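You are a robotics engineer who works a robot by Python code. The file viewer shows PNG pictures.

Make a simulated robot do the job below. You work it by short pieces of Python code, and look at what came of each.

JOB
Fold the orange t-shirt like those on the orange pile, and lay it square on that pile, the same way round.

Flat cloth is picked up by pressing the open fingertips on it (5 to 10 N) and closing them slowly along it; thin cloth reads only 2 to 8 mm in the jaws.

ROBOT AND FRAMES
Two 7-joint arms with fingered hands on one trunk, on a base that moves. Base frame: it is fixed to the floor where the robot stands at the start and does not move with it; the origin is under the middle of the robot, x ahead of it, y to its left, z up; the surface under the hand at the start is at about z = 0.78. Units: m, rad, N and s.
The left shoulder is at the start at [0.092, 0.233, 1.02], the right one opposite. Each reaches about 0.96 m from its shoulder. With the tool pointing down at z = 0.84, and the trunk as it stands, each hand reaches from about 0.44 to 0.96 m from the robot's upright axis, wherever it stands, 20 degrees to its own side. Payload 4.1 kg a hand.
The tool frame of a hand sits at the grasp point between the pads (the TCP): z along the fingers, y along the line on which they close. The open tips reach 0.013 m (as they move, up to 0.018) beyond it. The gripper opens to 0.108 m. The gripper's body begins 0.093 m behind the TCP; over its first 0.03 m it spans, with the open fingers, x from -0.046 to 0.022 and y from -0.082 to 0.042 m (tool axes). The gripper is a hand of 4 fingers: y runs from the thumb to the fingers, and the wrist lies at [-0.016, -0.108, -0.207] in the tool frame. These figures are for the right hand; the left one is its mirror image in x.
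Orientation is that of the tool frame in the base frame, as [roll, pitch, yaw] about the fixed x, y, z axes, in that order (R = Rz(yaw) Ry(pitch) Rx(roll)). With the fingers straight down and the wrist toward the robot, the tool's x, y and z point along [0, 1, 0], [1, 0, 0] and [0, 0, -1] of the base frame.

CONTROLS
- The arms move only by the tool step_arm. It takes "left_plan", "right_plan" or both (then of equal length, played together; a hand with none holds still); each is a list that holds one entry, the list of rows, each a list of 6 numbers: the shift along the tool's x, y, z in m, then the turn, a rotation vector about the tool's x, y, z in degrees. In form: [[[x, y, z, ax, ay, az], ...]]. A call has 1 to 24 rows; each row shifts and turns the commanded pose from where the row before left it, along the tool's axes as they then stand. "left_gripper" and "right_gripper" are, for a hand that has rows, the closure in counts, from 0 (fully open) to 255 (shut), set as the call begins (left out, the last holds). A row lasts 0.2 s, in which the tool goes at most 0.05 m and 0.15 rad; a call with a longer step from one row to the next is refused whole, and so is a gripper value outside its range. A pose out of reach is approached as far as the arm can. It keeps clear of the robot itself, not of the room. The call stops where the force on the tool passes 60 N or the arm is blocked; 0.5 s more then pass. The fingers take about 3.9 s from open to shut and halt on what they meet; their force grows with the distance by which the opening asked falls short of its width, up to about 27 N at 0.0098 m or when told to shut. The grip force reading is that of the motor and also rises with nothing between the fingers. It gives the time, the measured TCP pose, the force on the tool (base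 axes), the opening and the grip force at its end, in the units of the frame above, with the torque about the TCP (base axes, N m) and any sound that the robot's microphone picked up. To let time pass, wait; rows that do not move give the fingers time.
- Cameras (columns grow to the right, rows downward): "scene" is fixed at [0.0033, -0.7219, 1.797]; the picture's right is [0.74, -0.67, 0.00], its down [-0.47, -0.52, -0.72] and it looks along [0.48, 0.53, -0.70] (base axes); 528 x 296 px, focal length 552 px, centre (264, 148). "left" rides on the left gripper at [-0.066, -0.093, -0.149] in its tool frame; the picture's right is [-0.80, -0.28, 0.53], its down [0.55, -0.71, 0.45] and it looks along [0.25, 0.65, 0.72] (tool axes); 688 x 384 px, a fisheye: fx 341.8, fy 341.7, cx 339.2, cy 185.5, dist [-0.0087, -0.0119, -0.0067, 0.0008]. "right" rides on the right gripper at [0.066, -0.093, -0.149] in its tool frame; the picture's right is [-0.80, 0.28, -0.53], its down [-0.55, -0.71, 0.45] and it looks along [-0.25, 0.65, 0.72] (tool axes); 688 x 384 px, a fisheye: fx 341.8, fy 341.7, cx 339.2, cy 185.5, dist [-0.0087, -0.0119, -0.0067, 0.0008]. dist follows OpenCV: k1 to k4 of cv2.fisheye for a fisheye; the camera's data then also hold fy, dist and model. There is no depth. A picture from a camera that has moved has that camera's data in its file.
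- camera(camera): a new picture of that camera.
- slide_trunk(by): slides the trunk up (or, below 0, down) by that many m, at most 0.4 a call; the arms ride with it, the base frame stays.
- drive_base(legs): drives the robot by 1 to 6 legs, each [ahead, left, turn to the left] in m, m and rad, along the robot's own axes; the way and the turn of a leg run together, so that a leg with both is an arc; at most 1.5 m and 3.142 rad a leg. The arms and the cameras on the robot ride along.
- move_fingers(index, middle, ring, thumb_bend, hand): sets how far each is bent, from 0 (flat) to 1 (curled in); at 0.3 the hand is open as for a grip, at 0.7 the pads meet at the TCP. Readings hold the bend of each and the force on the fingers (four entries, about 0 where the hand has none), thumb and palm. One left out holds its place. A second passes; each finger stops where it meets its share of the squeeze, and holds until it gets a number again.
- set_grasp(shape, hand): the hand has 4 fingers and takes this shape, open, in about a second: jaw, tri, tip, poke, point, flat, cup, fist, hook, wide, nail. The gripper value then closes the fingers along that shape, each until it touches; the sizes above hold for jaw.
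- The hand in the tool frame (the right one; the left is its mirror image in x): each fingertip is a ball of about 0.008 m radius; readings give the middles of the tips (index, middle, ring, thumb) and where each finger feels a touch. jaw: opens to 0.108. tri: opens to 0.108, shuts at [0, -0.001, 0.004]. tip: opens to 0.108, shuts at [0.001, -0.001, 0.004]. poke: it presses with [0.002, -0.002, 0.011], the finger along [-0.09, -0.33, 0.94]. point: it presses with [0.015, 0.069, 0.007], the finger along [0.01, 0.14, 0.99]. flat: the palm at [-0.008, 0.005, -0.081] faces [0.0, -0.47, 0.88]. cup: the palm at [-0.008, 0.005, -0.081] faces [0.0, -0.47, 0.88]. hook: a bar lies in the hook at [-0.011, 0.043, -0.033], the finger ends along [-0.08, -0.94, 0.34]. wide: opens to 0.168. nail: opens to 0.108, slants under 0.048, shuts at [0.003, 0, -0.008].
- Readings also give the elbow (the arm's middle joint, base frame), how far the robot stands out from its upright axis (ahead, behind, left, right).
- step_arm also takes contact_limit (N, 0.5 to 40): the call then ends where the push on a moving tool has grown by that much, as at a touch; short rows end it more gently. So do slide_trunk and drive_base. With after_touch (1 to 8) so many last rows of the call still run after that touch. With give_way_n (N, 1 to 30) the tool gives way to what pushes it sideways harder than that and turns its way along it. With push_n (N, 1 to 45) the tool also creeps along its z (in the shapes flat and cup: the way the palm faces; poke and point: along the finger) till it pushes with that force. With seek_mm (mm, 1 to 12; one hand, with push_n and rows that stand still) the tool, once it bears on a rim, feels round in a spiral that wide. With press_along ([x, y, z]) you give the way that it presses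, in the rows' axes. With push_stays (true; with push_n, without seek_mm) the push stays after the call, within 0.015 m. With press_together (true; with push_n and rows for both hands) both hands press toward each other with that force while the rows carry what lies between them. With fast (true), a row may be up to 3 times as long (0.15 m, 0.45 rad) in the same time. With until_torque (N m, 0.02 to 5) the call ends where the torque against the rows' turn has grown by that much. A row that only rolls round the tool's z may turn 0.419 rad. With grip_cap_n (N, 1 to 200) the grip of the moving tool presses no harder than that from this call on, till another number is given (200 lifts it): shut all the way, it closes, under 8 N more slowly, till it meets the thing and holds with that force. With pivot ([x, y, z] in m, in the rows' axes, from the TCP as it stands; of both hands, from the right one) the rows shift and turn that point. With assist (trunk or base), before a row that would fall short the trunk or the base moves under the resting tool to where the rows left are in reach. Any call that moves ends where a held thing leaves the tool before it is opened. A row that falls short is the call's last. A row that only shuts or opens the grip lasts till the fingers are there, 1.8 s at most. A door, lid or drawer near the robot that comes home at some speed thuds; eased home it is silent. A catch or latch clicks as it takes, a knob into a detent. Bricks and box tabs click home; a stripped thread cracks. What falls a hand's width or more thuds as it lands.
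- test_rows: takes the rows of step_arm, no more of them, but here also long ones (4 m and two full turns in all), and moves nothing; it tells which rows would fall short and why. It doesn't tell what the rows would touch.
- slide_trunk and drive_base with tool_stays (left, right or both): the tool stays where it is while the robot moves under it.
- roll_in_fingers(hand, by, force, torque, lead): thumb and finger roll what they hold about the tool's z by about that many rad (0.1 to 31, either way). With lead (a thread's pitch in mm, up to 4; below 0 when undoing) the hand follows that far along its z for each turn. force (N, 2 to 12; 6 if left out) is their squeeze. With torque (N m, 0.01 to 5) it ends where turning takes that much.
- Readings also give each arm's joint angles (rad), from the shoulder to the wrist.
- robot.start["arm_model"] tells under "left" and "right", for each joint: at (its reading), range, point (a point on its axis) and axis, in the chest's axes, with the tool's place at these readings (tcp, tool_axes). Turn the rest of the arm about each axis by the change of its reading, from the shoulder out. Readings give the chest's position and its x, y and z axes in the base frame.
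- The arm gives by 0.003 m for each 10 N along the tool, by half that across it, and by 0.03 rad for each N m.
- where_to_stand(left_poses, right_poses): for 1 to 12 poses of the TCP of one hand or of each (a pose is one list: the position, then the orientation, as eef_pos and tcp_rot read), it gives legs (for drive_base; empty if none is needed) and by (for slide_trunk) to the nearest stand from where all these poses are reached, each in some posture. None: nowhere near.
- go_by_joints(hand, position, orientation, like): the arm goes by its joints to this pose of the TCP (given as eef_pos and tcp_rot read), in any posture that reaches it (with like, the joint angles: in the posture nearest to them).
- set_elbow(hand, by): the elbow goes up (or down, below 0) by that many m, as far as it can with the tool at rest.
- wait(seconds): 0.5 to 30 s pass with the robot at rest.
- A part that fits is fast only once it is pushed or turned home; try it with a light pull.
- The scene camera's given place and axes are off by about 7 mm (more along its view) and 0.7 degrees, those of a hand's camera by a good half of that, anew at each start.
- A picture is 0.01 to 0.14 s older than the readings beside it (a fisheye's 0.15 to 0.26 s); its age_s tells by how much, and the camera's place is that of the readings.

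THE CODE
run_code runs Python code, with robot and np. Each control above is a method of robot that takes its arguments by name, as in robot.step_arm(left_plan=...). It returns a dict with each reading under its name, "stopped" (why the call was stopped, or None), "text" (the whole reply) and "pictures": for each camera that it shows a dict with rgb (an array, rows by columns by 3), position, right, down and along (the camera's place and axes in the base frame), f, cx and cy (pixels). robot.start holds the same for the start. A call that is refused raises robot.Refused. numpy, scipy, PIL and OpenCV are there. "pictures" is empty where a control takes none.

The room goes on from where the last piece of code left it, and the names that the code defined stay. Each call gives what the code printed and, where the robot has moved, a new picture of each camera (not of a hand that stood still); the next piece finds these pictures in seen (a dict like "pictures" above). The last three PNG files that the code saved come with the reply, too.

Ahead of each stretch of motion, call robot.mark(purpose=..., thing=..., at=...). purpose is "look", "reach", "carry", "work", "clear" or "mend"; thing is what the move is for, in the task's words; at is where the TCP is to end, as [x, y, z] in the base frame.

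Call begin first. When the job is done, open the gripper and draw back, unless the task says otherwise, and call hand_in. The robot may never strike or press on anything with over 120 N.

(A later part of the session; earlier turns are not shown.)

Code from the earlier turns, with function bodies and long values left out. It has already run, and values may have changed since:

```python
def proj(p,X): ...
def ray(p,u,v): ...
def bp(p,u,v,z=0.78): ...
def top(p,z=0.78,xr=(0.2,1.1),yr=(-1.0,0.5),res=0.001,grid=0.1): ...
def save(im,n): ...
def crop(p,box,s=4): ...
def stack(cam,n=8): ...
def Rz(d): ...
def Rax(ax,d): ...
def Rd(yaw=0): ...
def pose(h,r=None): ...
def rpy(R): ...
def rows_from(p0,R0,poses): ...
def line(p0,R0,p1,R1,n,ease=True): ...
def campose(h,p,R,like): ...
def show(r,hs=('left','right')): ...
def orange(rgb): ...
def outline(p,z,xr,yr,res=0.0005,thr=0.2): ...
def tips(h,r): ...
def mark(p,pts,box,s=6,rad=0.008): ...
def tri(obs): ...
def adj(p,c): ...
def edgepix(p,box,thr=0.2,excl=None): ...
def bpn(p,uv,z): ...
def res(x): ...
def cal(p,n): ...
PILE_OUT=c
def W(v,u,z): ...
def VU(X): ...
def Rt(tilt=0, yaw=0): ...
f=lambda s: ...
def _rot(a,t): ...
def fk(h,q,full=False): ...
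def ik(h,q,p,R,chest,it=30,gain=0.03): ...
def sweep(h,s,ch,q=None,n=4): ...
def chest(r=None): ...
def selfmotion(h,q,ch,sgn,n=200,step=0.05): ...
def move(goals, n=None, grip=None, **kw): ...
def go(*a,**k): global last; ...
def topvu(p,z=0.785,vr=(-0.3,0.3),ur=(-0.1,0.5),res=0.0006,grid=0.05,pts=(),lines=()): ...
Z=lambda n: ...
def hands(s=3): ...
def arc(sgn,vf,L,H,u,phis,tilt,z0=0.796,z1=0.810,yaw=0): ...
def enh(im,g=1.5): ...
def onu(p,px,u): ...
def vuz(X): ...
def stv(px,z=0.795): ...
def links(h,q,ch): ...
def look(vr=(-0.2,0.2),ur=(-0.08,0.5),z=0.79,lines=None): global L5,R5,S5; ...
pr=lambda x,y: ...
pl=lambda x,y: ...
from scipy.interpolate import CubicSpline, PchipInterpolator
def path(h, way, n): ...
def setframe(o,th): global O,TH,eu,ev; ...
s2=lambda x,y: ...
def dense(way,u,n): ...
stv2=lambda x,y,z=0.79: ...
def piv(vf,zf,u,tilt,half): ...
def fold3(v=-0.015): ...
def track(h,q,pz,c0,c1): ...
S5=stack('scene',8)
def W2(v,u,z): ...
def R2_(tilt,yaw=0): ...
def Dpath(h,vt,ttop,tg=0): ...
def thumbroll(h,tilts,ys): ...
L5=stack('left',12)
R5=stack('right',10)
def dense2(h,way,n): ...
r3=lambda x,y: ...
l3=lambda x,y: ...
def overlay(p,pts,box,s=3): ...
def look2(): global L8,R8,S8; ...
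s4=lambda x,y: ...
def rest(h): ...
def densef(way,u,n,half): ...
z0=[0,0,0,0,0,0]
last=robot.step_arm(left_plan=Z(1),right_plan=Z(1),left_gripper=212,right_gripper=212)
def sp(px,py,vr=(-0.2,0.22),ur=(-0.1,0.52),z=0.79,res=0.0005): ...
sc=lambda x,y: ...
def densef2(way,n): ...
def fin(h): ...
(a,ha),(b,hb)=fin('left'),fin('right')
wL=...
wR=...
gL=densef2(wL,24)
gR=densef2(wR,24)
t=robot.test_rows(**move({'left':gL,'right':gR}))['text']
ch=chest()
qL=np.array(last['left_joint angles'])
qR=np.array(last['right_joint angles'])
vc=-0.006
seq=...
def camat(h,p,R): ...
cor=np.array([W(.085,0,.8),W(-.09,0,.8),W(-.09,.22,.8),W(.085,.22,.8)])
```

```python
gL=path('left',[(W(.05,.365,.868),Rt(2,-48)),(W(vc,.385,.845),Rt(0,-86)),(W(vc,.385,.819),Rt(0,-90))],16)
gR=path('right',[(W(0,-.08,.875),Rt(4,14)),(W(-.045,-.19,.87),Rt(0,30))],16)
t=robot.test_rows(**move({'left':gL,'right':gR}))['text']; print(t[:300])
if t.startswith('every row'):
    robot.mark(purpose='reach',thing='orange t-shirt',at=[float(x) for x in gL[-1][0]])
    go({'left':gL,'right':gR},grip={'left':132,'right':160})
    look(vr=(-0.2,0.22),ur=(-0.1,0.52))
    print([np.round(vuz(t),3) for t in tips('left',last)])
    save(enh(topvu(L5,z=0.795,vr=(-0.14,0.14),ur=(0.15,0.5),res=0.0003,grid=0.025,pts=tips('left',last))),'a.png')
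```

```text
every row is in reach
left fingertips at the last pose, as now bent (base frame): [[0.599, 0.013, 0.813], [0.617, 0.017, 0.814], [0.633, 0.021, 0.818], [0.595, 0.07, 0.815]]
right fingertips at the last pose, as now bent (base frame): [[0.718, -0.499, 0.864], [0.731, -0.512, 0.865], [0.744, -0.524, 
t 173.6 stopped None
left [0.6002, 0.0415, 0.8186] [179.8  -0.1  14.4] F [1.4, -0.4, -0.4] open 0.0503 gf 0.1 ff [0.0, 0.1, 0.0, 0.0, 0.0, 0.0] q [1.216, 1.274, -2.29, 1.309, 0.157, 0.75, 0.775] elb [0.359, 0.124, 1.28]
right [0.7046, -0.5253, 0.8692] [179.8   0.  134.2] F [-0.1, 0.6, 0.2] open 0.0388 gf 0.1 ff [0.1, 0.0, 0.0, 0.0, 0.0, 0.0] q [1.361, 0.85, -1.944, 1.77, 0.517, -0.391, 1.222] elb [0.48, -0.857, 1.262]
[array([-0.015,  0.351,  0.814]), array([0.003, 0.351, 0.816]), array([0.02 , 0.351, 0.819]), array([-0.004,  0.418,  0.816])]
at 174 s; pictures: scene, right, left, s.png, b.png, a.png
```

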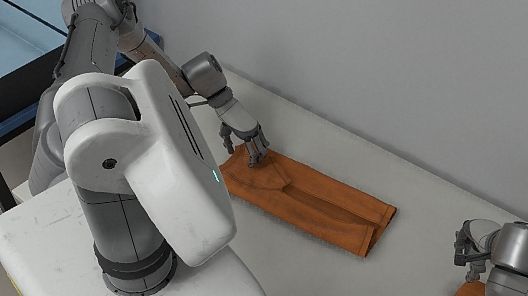

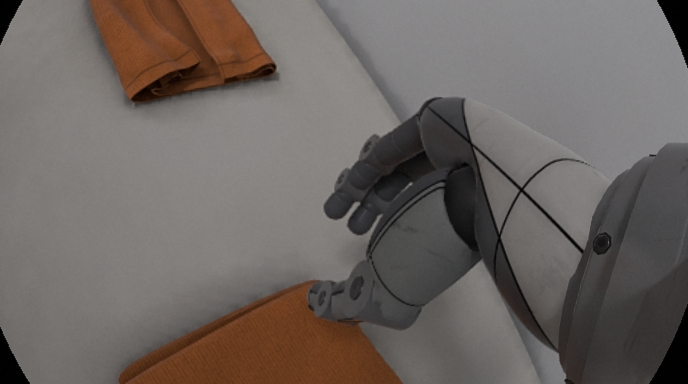

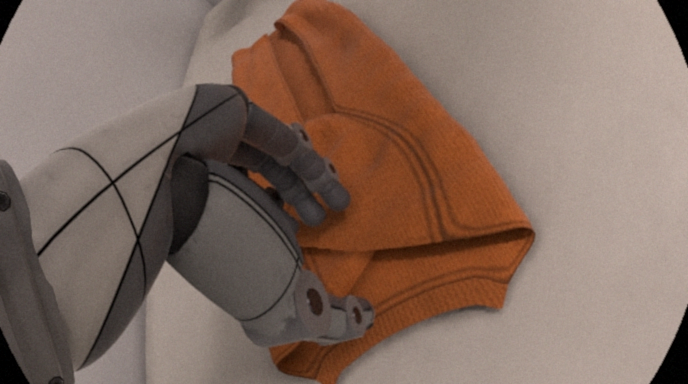

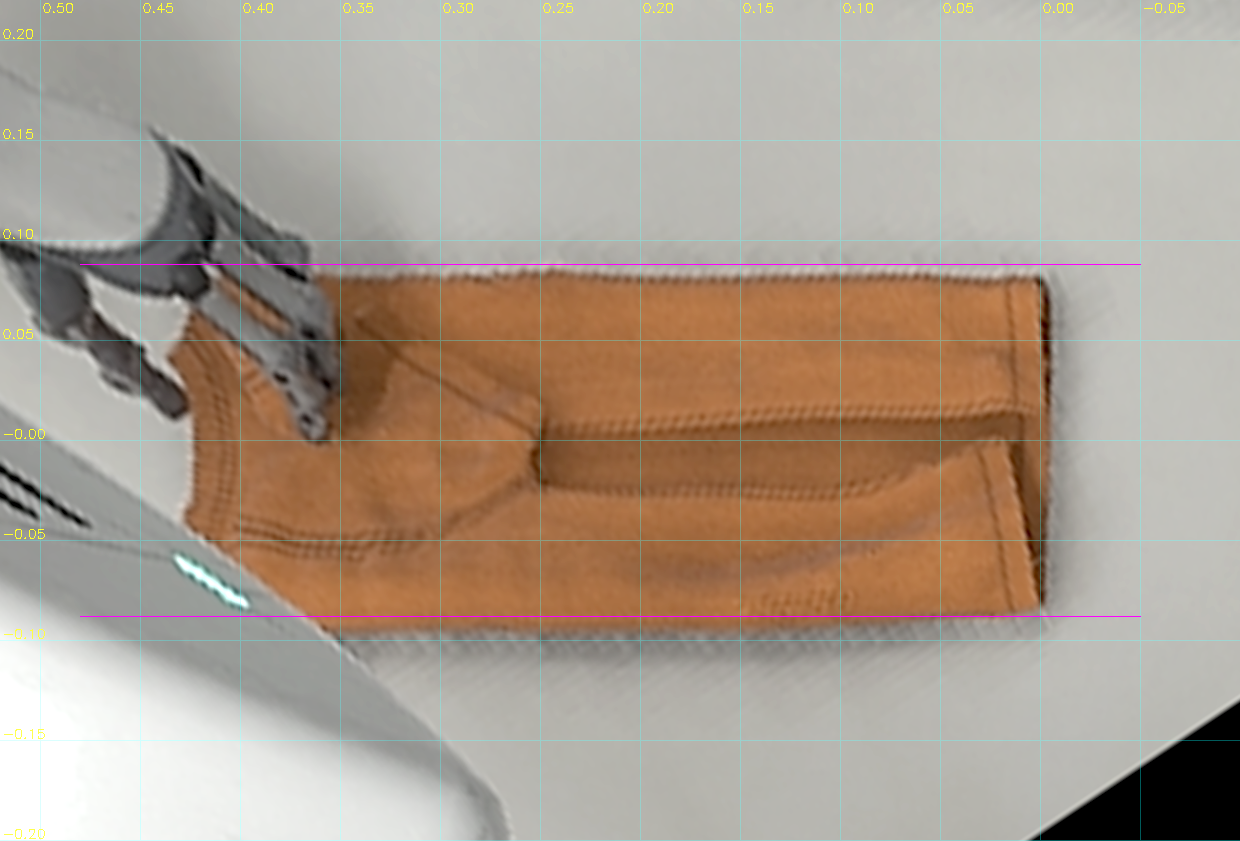

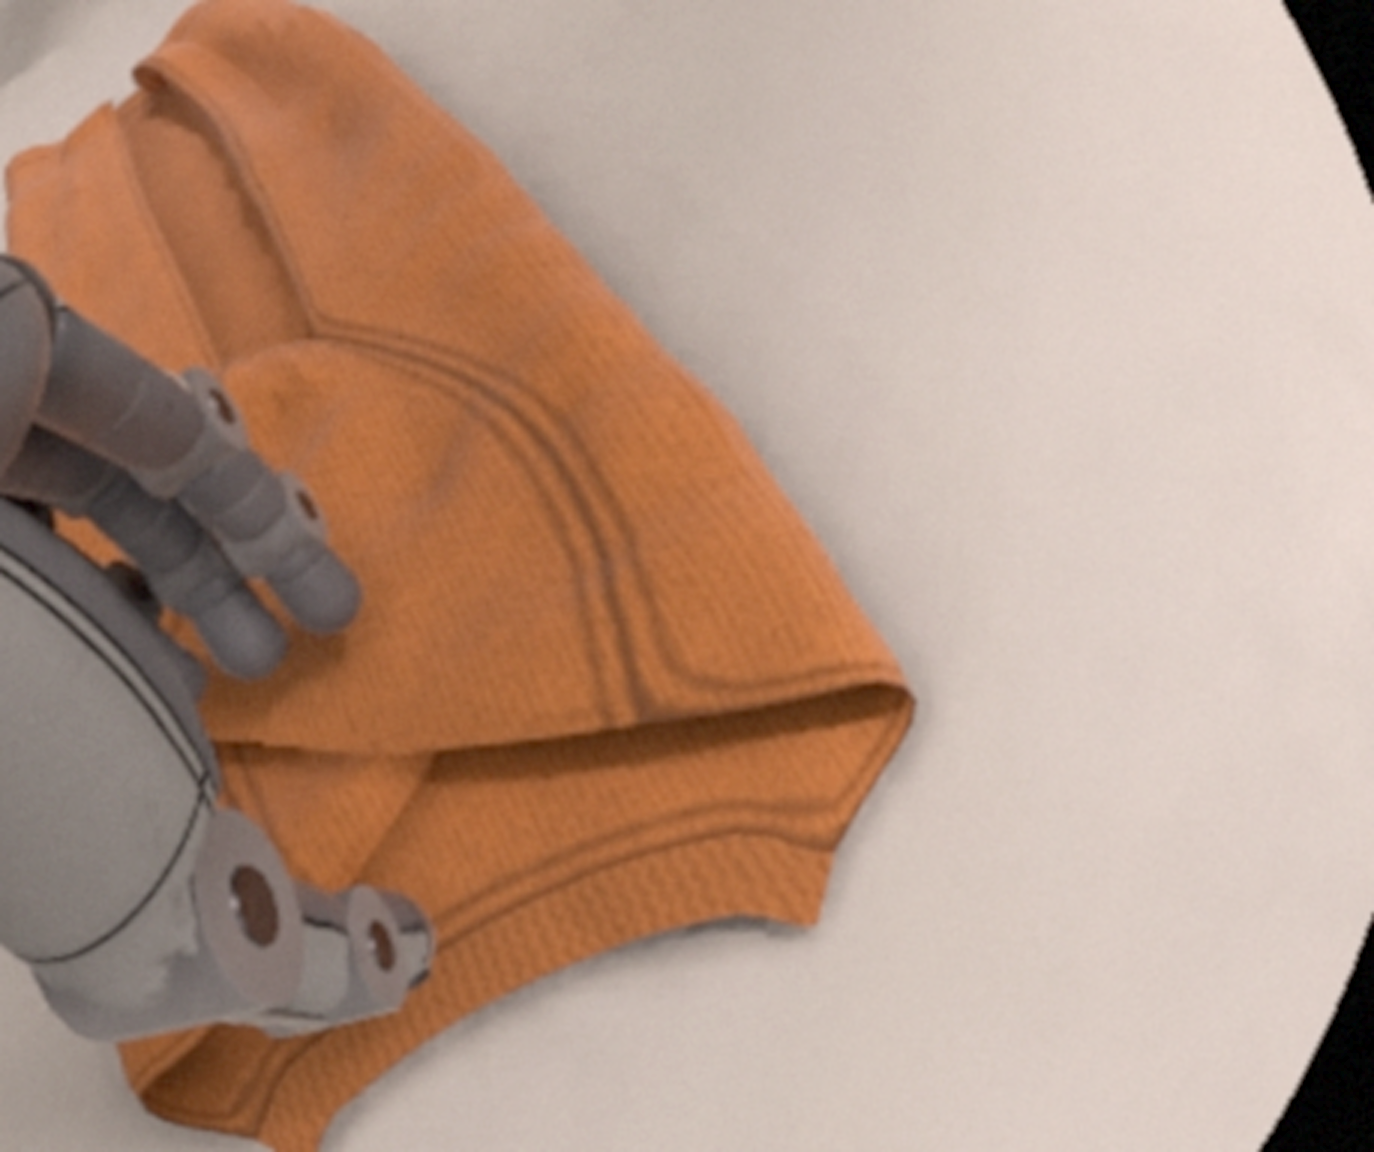

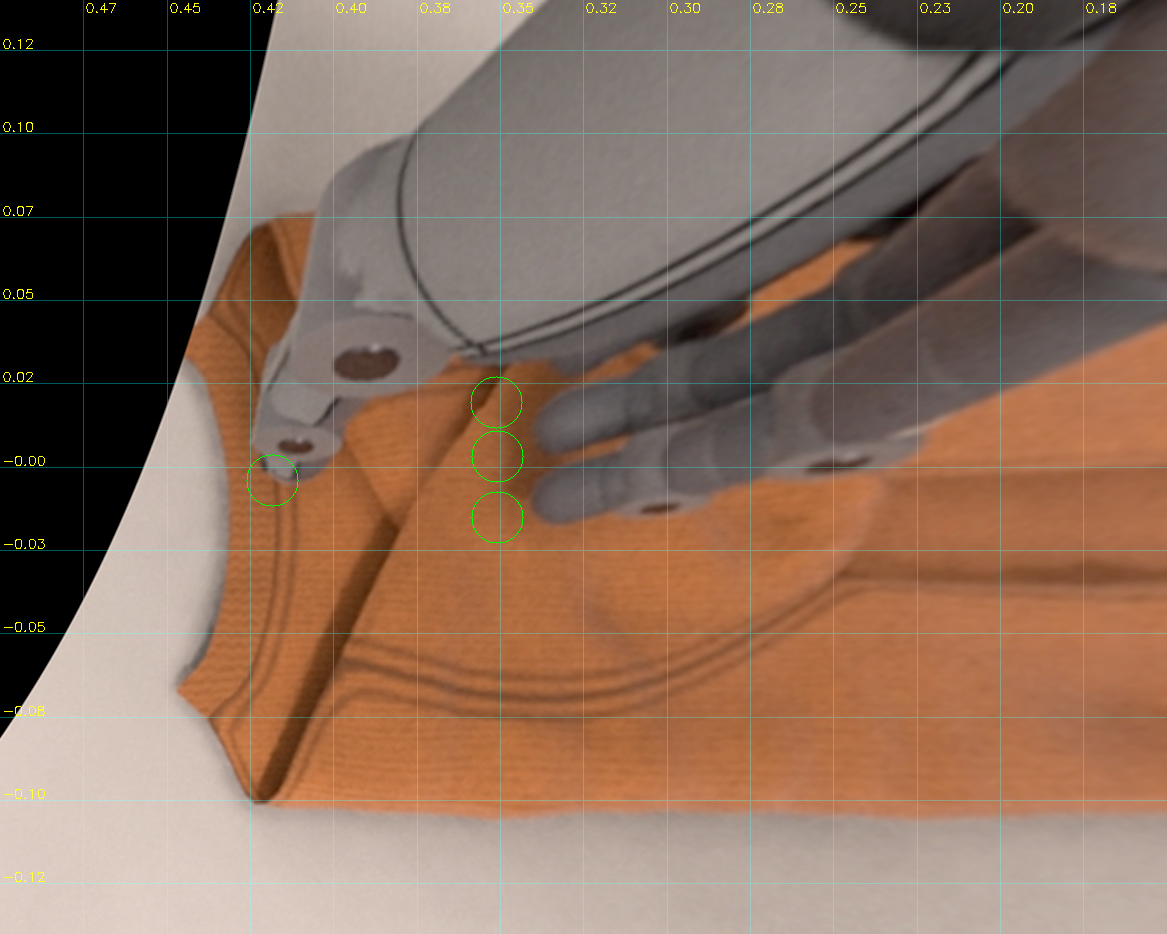

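```python
vc=-0.011
robot.mark(purpose='work',thing='orange t-shirt',at=[float(x) for x in W(vc,.364,.797)])
go({'left':(W(vc,.389,.804),Rt(0,-90))},n=3)
last=robot.step_arm(left_plan=Z(6),push_n=7); show(last,('left',))
print([np.round(vuz(t),3) for t in tips('left',last)])
La=stack('left',3)
last=robot.step_arm(left_plan=[[[0,0.0028,0,0,0,0]]*9+[z0]*4],left_gripper=255,push_n=7); show(last,('left',))
Lb=stack('left',3)
a=vuz(pose('left')[0]); print(a)
gL=dense2('left',[(a[0],a[1],a[2],0,-90),(vc,.360,.82,-5,-90),(vc,.350,.845,-11,-90)],6)
robot.mark(purpose='work',thing='orange t-shirt',at=[float(x) for x in gL[-1][0]])
go({'left':gL})
look(vr=(-0.2,0.22),ur=(-0.1,0.52))
save(np.hstack([enh(crop(La,(230,100,560,384),2)),enh(crop(Lb,(230,100,560,384),2))]),'a.png')
```

```text
t 174.6 stopped None
left [0.596, 0.045, 0.8035] [179.8   0.1  13.9] F [1.8, -0.6, 0.0] open 0.0503 gf 0.1 ff [0.0, 0.0, 0.0, 0.0, 0.1, 0.0] q [1.133, 1.269, -2.196, 1.262, 0.099, 0.766, 0.794] elb [0.353, 0.127, 1.262]
right [0.7047, -0.525, 0.8689] [179.9   0.  134.2] F [0.0, -0.3, 0.1] open 0.0388 gf 0.0 ff [0.1, 0.0, 0.0, 0.0, 0.0, 0.1] q [1.36, 0.848, -1.943, 1.768, 0.517, -0.391, 1.222] elb [0.48, -0.857, 1.262]
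t 176.3 stopped None
left [0.5964, 0.0442, 0.7975] [179.8  -0.1  13.9] F [1.0, 0.6, 6.9] open 0.0515 gf 0.1 ff [0.0, 0.1, 0.0, 0.0, 0.0, 0.0] q [1.115, 1.255, -2.189, 1.246, 0.108, 0.766, 0.784] elb [0.354, 0.125, 1.256]
[array([-0.019,  0.355,  0.794]), array([-0.   ,  0.355,  0.794]), array([0.016, 0.354, 0.798]), array([-0.007,  0.422,  0.795])]
t 179.5 stopped None
left [0.6031, 0.0193, 0.7977] [-179.9   -0.1   14. ] F [2.0, 0.3, 7.7] open 0.0 gf 26.9 ff [0.1, 0.0, 0.0, 0.0, 0.1, 0.0] q [1.138, 1.241, -2.185, 1.295, 0.091, 0.705, 0.82] elb [0.361, 0.121, 1.258]
[-0.0098  0.3628  0.7977]
t 182.2 stopped None
left [0.6041, 0.0069, 0.8404] [-169.3    0.2   14.4] F [0.5, 0.5, -0.8] open 0.0 gf 2.7 ff [0.1, 0.0, 0.1, 0.1, 0.1, 0.0] q [1.335, 1.285, -2.258, 1.431, -0.264, 0.579, 1.211] elb [0.368, 0.117, 1.308]
right [0.7047, -0.5252, 0.869] [179.9  -0.1 134.2] F [0.1, 0.0, -0.5] open 0.0388 gf 0.0 ff [0.0, 0.0, 0.0, 0.1, 0.0, 0.0] q [1.363, 0.85, -1.944, 1.772, 0.518, -0.393, 1.222] elb [0.48, -0.857, 1.262]
at 182 s; pictures: scene, left, s.png, b.png, a.png
```

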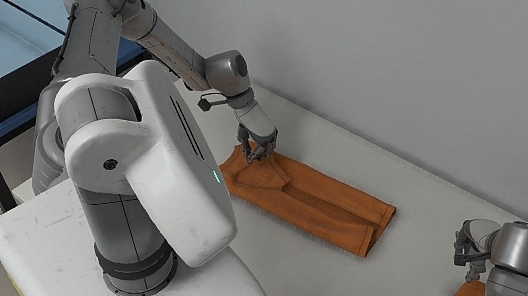

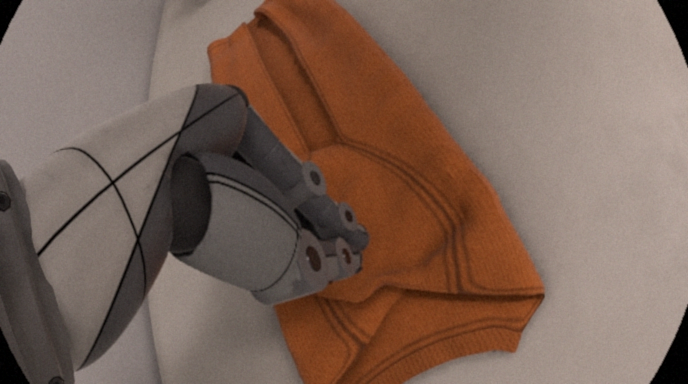

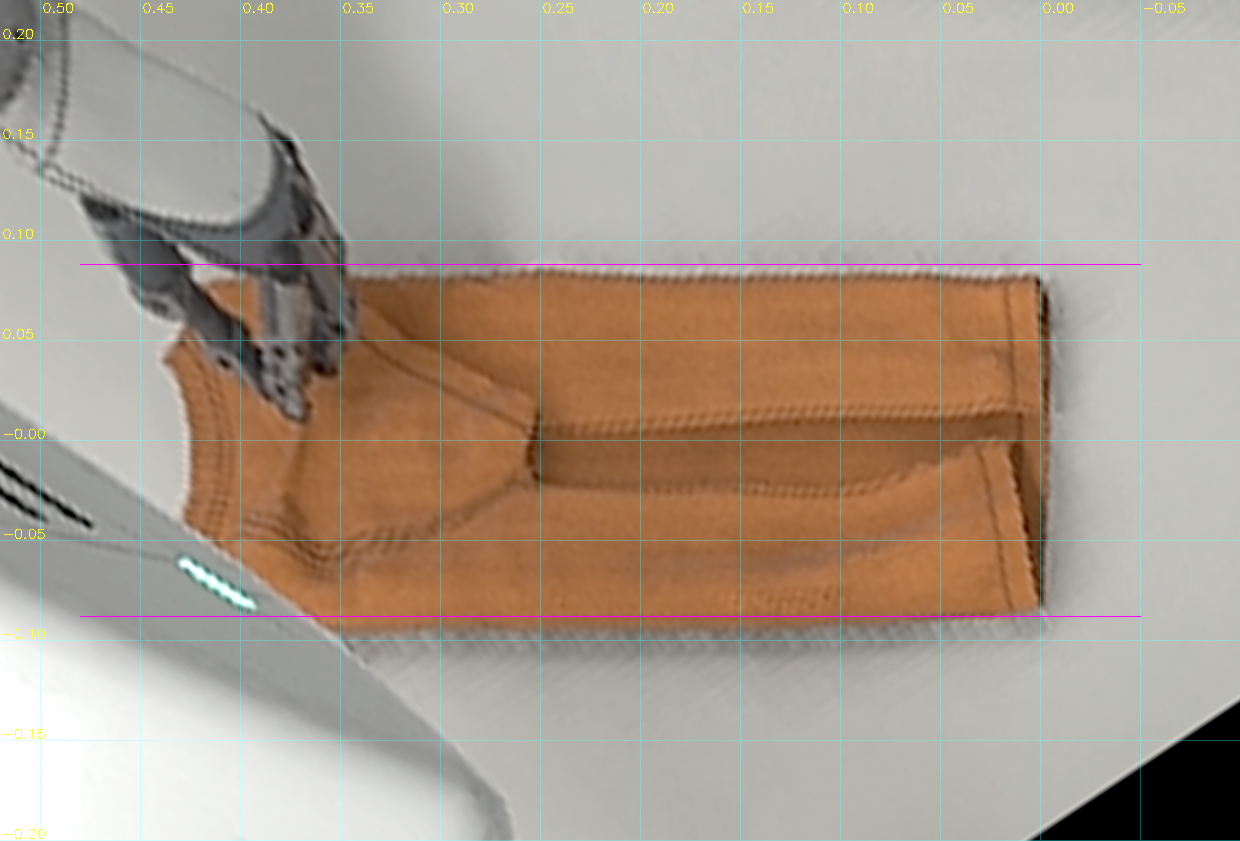

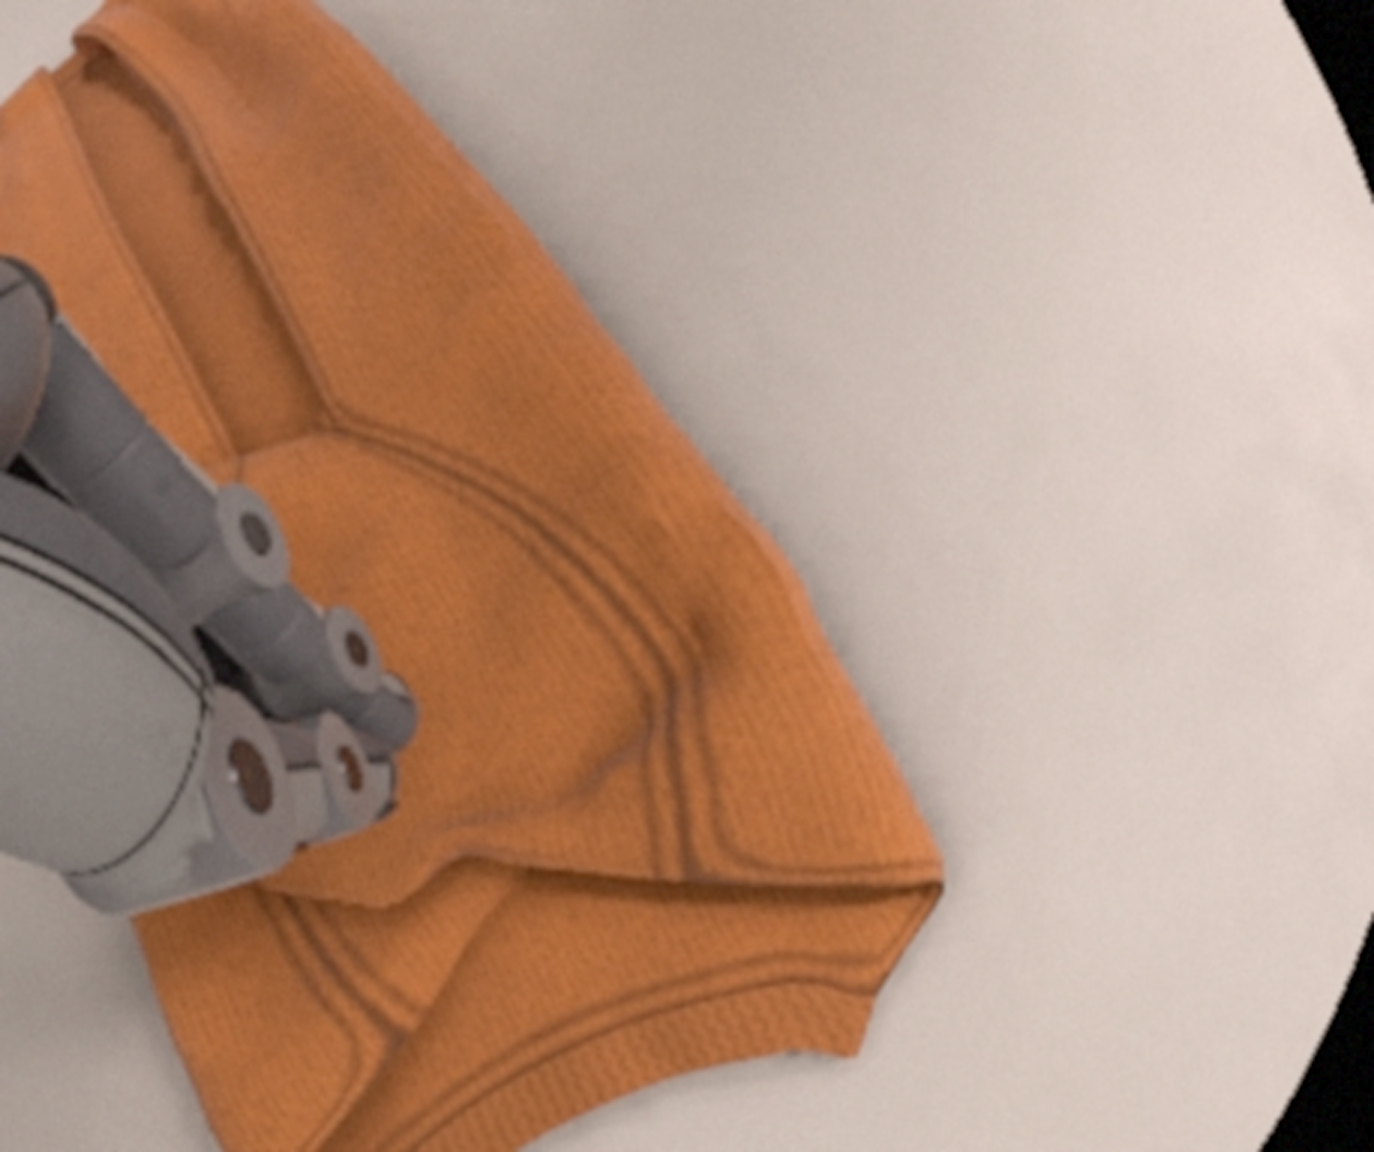

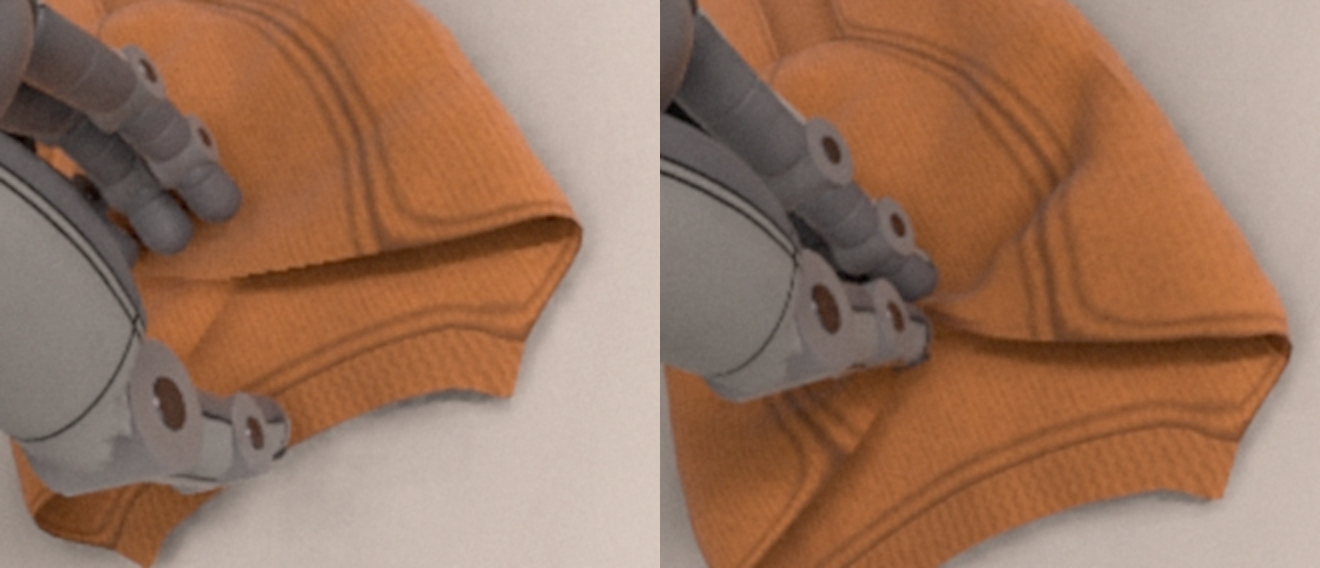

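```python
def pivu(uf,zf,v,tilt,half,yaw=-90):
    R=Rt(tilt,yaw); return (W(v,uf,zf)-R@np.array([0,half,0.004]),R)
hf=0.0335
e=pivu(.350,.803,vc,5,hf); ev_=vuz(e[0]); print(ev_)
gL=dense2('left',[(vc,.35,.841,-11,-90),(vc,.368,.842,-4,-90),(vc,.381,.835,3,-90),(vc,ev_[1],ev_[2],5,-90)],12)
robot.mark(purpose='mend',thing='orange t-shirt',at=[float(x) for x in gL[-1][0]])
go({'left':gL},grip={'left':135})
last=robot.step_arm(left_plan=Z(7),push_n=8); show(last,('left',))
print([np.round(vuz(t),4) for t in tips('left',last)], last['left_fingertips'], [k for k in last if 'touch' in k], last.get('left_touch'))
La=stack('left',4); save(enh(crop(La,(230,100,600,384),3)),'a.png')
print(last['text'])
```

```text
[-0.011   0.3837  0.8041]
t 185.1 stopped None
left [0.5967, 0.0398, 0.8048] [175.5   0.   13.8] F [1.6, 0.5, 0.0] open 0.0523 gf 0.1 ff [0.0, 0.1, 0.0, 0.0, 0.1, 0.0] q [1.009, 1.283, -2.009, 1.213, 0.024, 0.841, 0.824] elb [0.336, 0.135, 1.24]
right [0.7048, -0.5252, 0.8689] [179.9  -0.1 134.2] F [0.0, 0.0, -0.5] open 0.0388 gf 0.1 ff [0.1, 0.1, 0.0, 0.0, 0.0, 0.1] q [1.363, 0.85, -1.944, 1.77, 0.518, -0.391, 1.222] elb [0.48, -0.857, 1.262]
t 187.0 stopped None
left [0.597, 0.0392, 0.7959] [175.7  -0.1  13.9] F [-0.7, 2.3, 10.4] open 0.0493 gf 0.2 ff [0.0, 0.0, 0.0, 0.1, 3.6, 0.1] q [0.99, 1.264, -2.002, 1.189, 0.035, 0.84, 0.813] elb [0.339, 0.132, 1.232]
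[array([-0.0205,  0.352 ,  0.7933]), array([-0.0007,  0.3502,  0.7934]), array([0.0158, 0.3492, 0.7988]), array([-0.0078,  0.4177,  0.7908])] [[-0.0095, 0.0313, 0.0049], [0.0103, 0.033, 0.005], [0.0268, 0.0343, -0.0003], [0.0029, -0.0344, 0.0025]] ['left_touch'] [None, None, None, [-0.0007, -0.0378, 0.0133]]
time_s: 187.0
left_eef_pos: [0.597, 0.0392, 0.7959]
left_tcp_rot: [3.067, -0.002, 0.243]
left_wrist_force: [-0.7, 2.3, 10.4]
left_mean force: [0.5, 1.32, 4.93]
left_torque: [-0.2, -0.12, 0.0]
left_opening: 0.0493
left_gripper_force: 0.2
left_shape: jaw
left_bend: [0.51, 0.51, 0.51, 0.52]
left_finger forces: [0.0, 0.0, 0.0, 0.1, 3.6, 0.1]
left_fingertips: [[-0.0095, 0.0313, 0.0049], [0.0103, 0.033, 0.005], [0.0268, 0.0343, -0.0003], [0.0029, -0.0344, 0.0025]]
left_touch: [-, -, -, [-0.0007, -0.0378, 0.0133]]
left_joint angles: [0.99, 1.264, -2.002, 1.189, 0.035, 0.84, 0.813]
left_elbow: [0.339, 0.132, 1.232]
right_eef_pos: [0.7044, -0.5255, 0.8691]
right_tcp_rot: [3.138, -0.002, 2.342]
right_wrist_force: [0.2, 0.1, -0.9]
right_mean force: [0.19, 0.09, -0.63]
right_torque: [0.08, 0.03, 0.17]
right_opening: 0.0388
right_gripper_force: 0.0
right_shape: jaw
right_bend: [0.55, 0.55, 0.55, 0.55]
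right_finger forces: [0.0, 0.0, 0.1, 0.0, 0.0, 0.0]
right_fingertips: [[0.0088, 0.0282, 0.0054], [-0.0088, 0.0288, 0.0045], [-0.027, 0.0289, 0.0003], [-0.0019, -0.0283, 0.0023]]
right_joint angles: [1.363, 0.848, -1.946, 1.766, 0.52, -0.391, 1.22]
right_elbow: [0.481, -0.856, 1.262]
left joints allow a turn about the tool's z of: [6.283, -3.84]
trunk travel left (down, up): [-0.78, 0.16]
robot x, y, heading: [0.0601, -0.4291, -0.002]
stands out: [0.72, 0.29, 0.67, 0.51]
chest position: [0.0604, -0.4309, 1.2719]
chest axes: [[1.0, 0.0015, -0.0032], [-0.0015, 1.0, -0.0006], [0.0032, 0.0006, 1.0]]
at 187 s; pictures: scene, left, a.png
```

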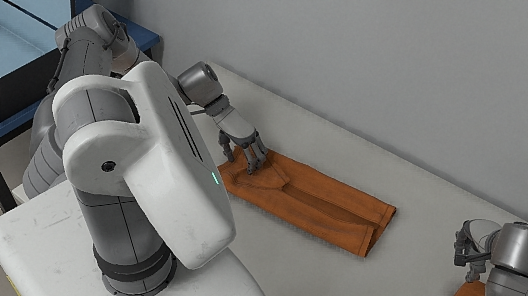

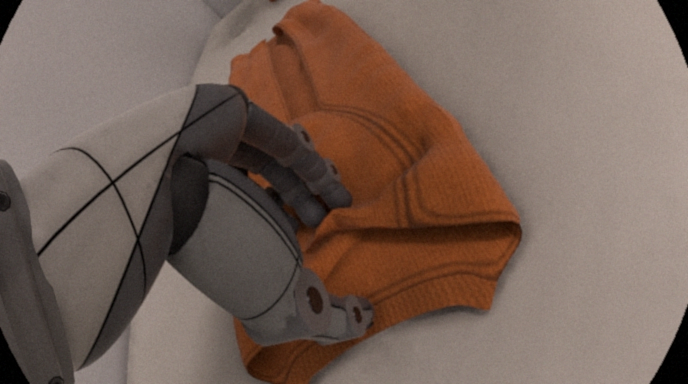

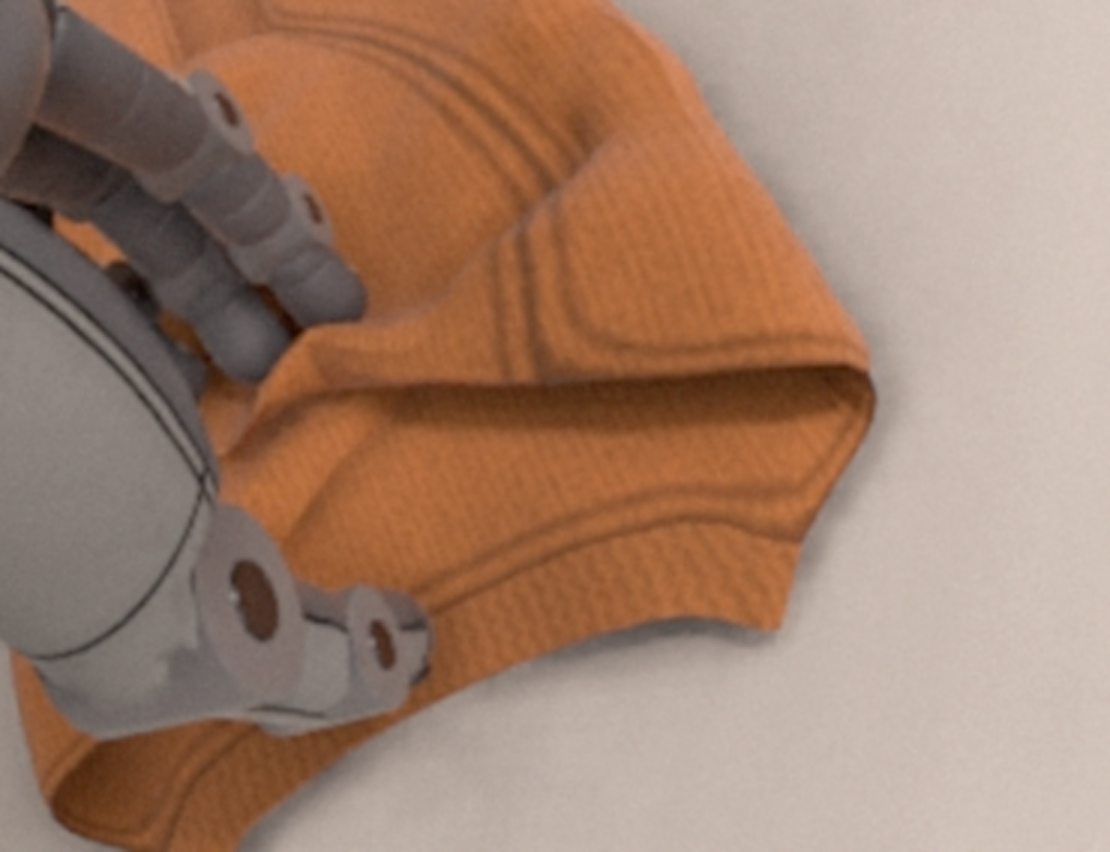

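```python
p0,R0_=pose('left'); F0=vuz(p0+R0_@np.array([0,.0335,.004])); print(F0)
ps0=pivu(F0[1],F0[2],F0[0],4.3,.0335)
ps=[]
for i in range(1,10):
    hfi=.0335-(.0335-.008)*i/9; tl=min(8,np.degrees(np.arcsin(.0051/(2*hfi)))); ps.append(pivu(F0[1],F0[2],F0[0],tl,hfi))
rows=rows_from(ps0[0],ps0[1],ps); print(np.round(rows,4))
last=robot.step_arm(left_plan=[list(rows)+[z0]*4],left_gripper=255,push_n=7); show(last,('left',))
print([np.round(vuz(t),4) for t in tips('left',last)], last['left_touch'])
Lb=stack('left',4); save(enh(crop(Lb,(230,100,600,384),3)),'a.png')
S5=stack('scene',6); save(enh(crop(S5,(205,115,330,230),8)),'s.png')
```

```text
[-0.011   0.3498  0.7944]
[[-0.      0.0028  0.0003 -0.4698 -0.     -0.    ]
 [ 0.      0.0028  0.0002 -0.4868  0.     -0.    ]
 [ 0.      0.0028  0.0003 -0.5977  0.      0.    ]
 [ 0.      0.0028  0.0003 -0.7514 -0.     -0.    ]
 [ 0.      0.0028  0.0003 -0.9734 -0.      0.    ]
 [-0.      0.0028  0.0001 -0.4208  0.     -0.    ]
 [ 0.      0.0028 -0.      0.      0.      0.    ]
 [ 0.      0.0028 -0.      0.      0.      0.    ]
 [ 0.      0.0028 -0.      0.      0.      0.    ]]
t 190.1 stopped None
left [0.6031, 0.0146, 0.7968] [171.6   0.   14.2] F [0.4, 1.4, 6.5] open 0.0 gf 27.0 ff [0.1, 0.0, 0.1, 0.0, 0.0, 0.0] q [0.963, 1.246, -1.958, 1.203, 0.073, 0.852, 0.794] elb [0.34, 0.13, 1.223]
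Traceback (most recent call last):
  File "code87", line 8, in <module>
    print([np.round(vuz(t),4) for t in tips('left',last)], last['left_touch'])
                                                           ~~~~^^^^^^^^^^^^^^
KeyError: 'left_touch'
at 190 s; pictures: scene, left
```

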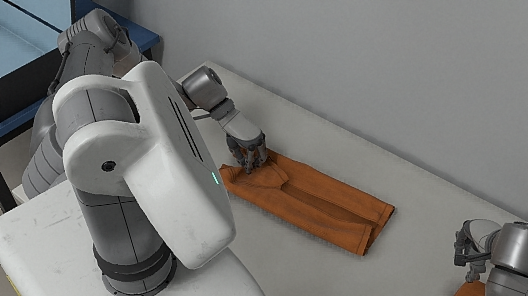

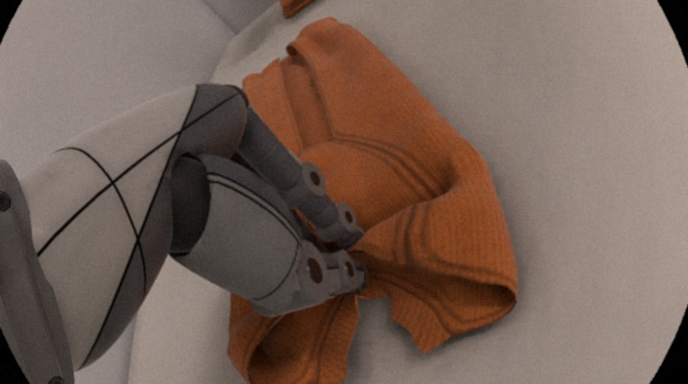

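```python
look(vr=(-0.2,0.22),ur=(-0.1,0.52))
save(enh(crop(S5,(205,115,330,230),8)),'a.png')
print([np.round(vuz(t),4) for t in tips('left',last)],last['left_fingertips'])
```

```text
[array([-0.0201,  0.3556,  0.7925]), array([0.0028, 0.3542, 0.7935]), array([0.0171, 0.3601, 0.7971]), array([-0.0107,  0.3717,  0.7908])] [[-0.0091, 0.002, 0.0046], [0.0138, 0.0035, 0.0039], [0.0281, -0.0018, -0.0006], [0.0003, -0.0142, 0.004]]
at 190 s; pictures: s.png, b.png, a.png
```

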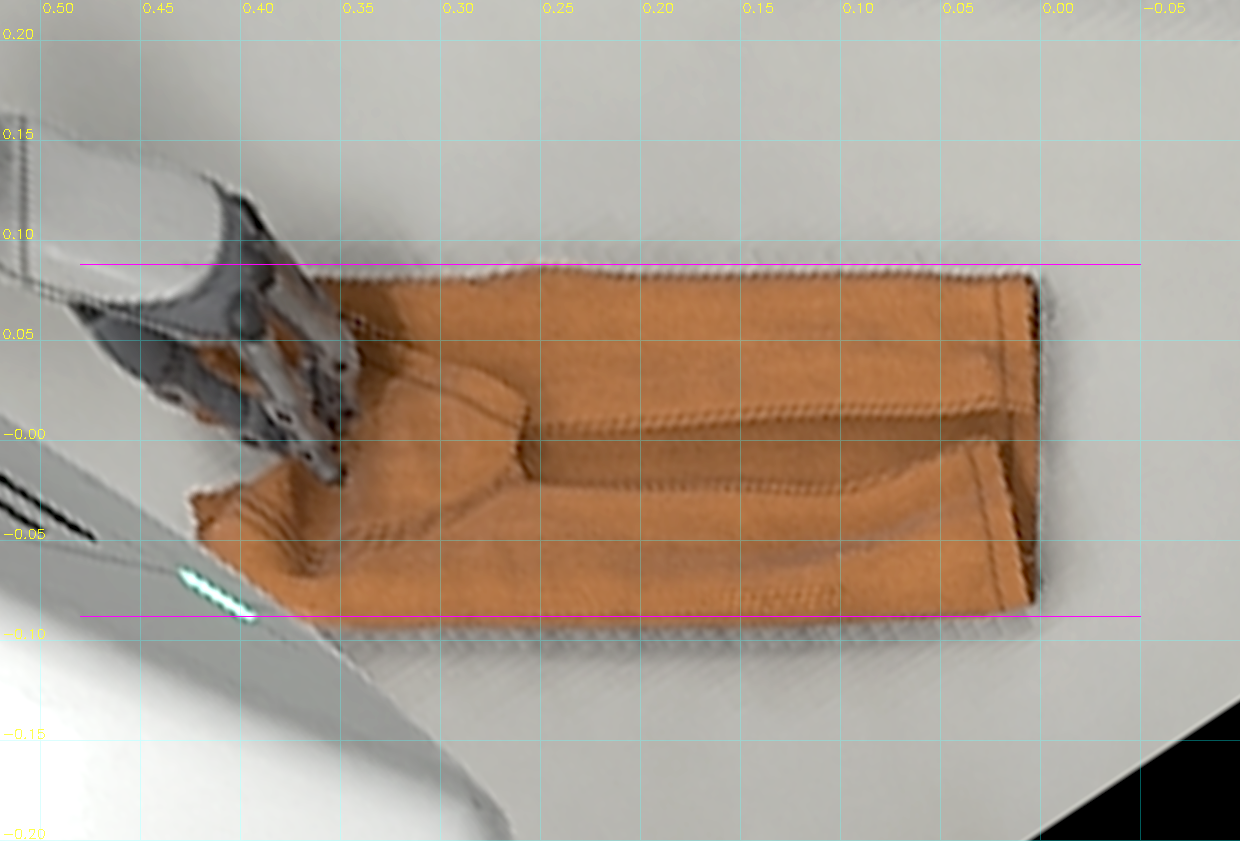

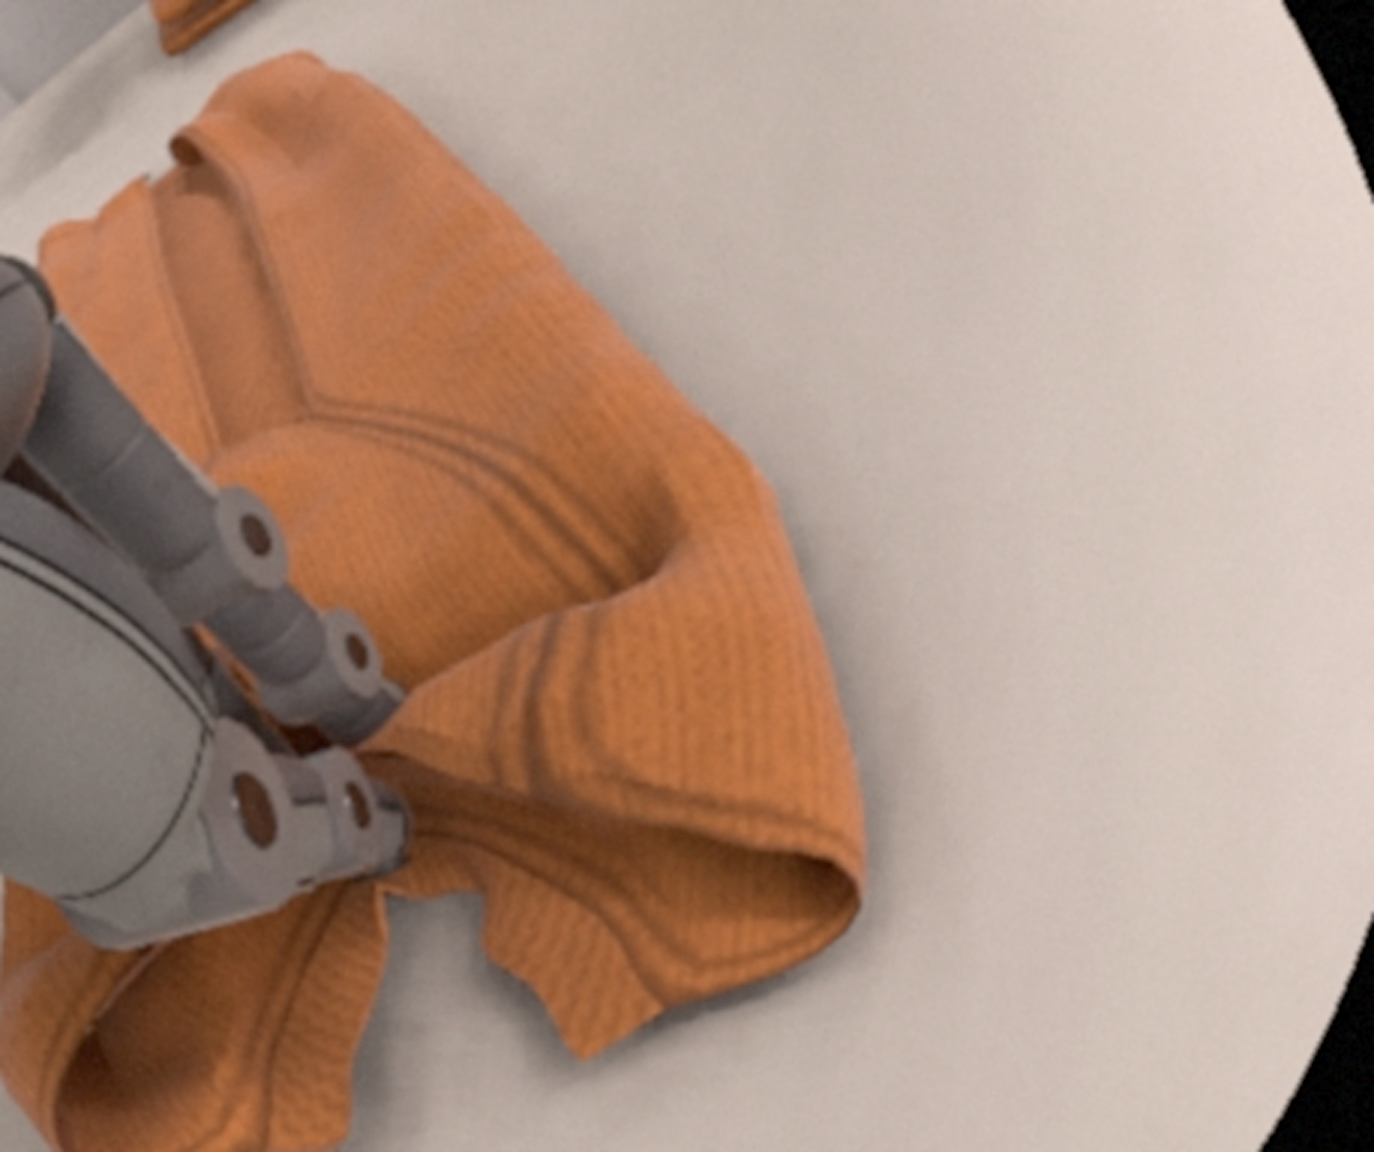

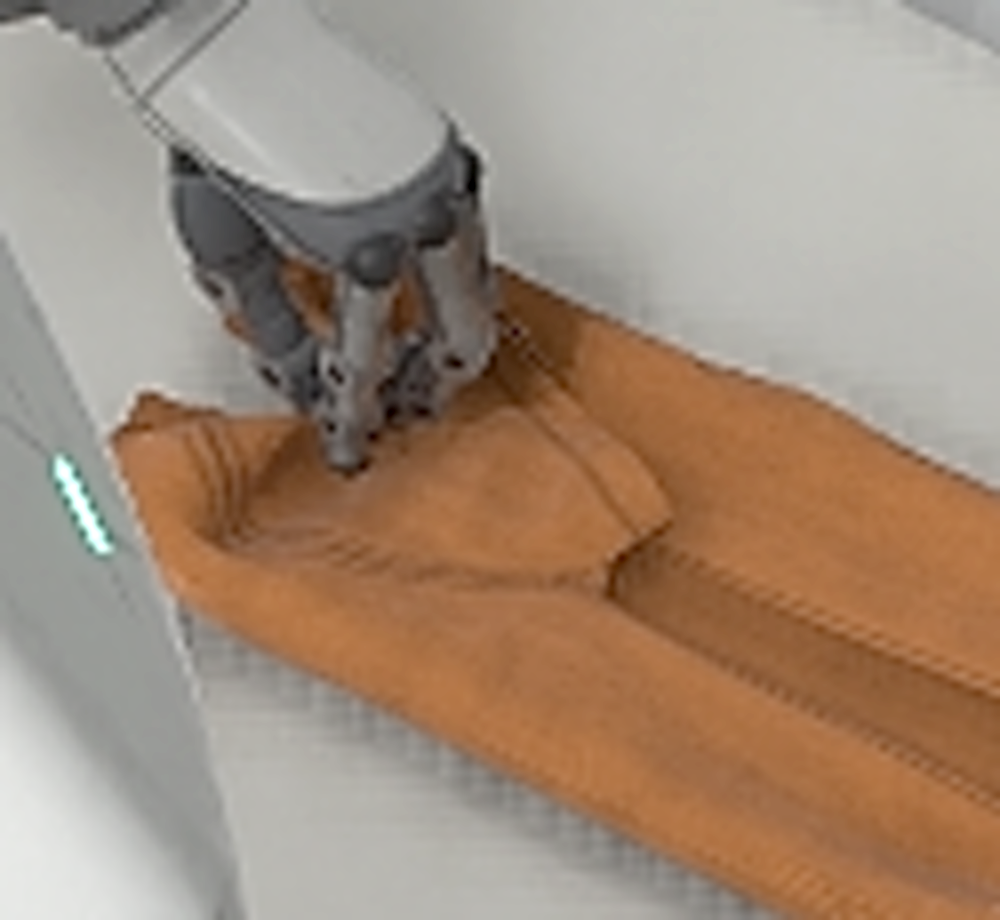

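```python
a=vuz(pose('left')[0]); print(a)
gL=dense2('left',[(a[0],a[1],a[2],8,-90),(vc,.357,.825,2,-90),(vc,.342,.86,-9,-90),(-.010,.312,.895,-22,-90)],11)
robot.mark(purpose='work',thing='orange t-shirt',at=[float(x) for x in gL[-1][0]])
go({'left':gL})
look(vr=(-0.2,0.22),ur=(-0.1,0.52))
save(enh(crop(S5,(205,95,405,270),6)),'a.png')
```

```text
[-0.011   0.3582  0.7968]
t 193.1 stopped None
left [0.6154, -0.0308, 0.8914] [-158.1   -0.2   14.2] F [0.8, 0.9, -2.4] open 0.0 gf 27.3 ff [0.0, 0.1, 0.0, 0.0, 0.0, 0.1] q [1.567, 1.225, -2.334, 1.511, -0.693, 0.588, 1.742] elb [0.396, 0.088, 1.357]
right [0.7048, -0.5255, 0.8688] [179.9  -0.1 134.2] F [0.3, 0.8, -0.8] open 0.0388 gf 0.2 ff [0.0, 0.0, 0.0, 0.1, 0.0, 0.0] q [1.365, 0.85, -1.944, 1.773, 0.52, -0.393, 1.222] elb [0.48, -0.857, 1.262]
at 193 s; pictures: scene, left, s.png, b.png, a.png
```

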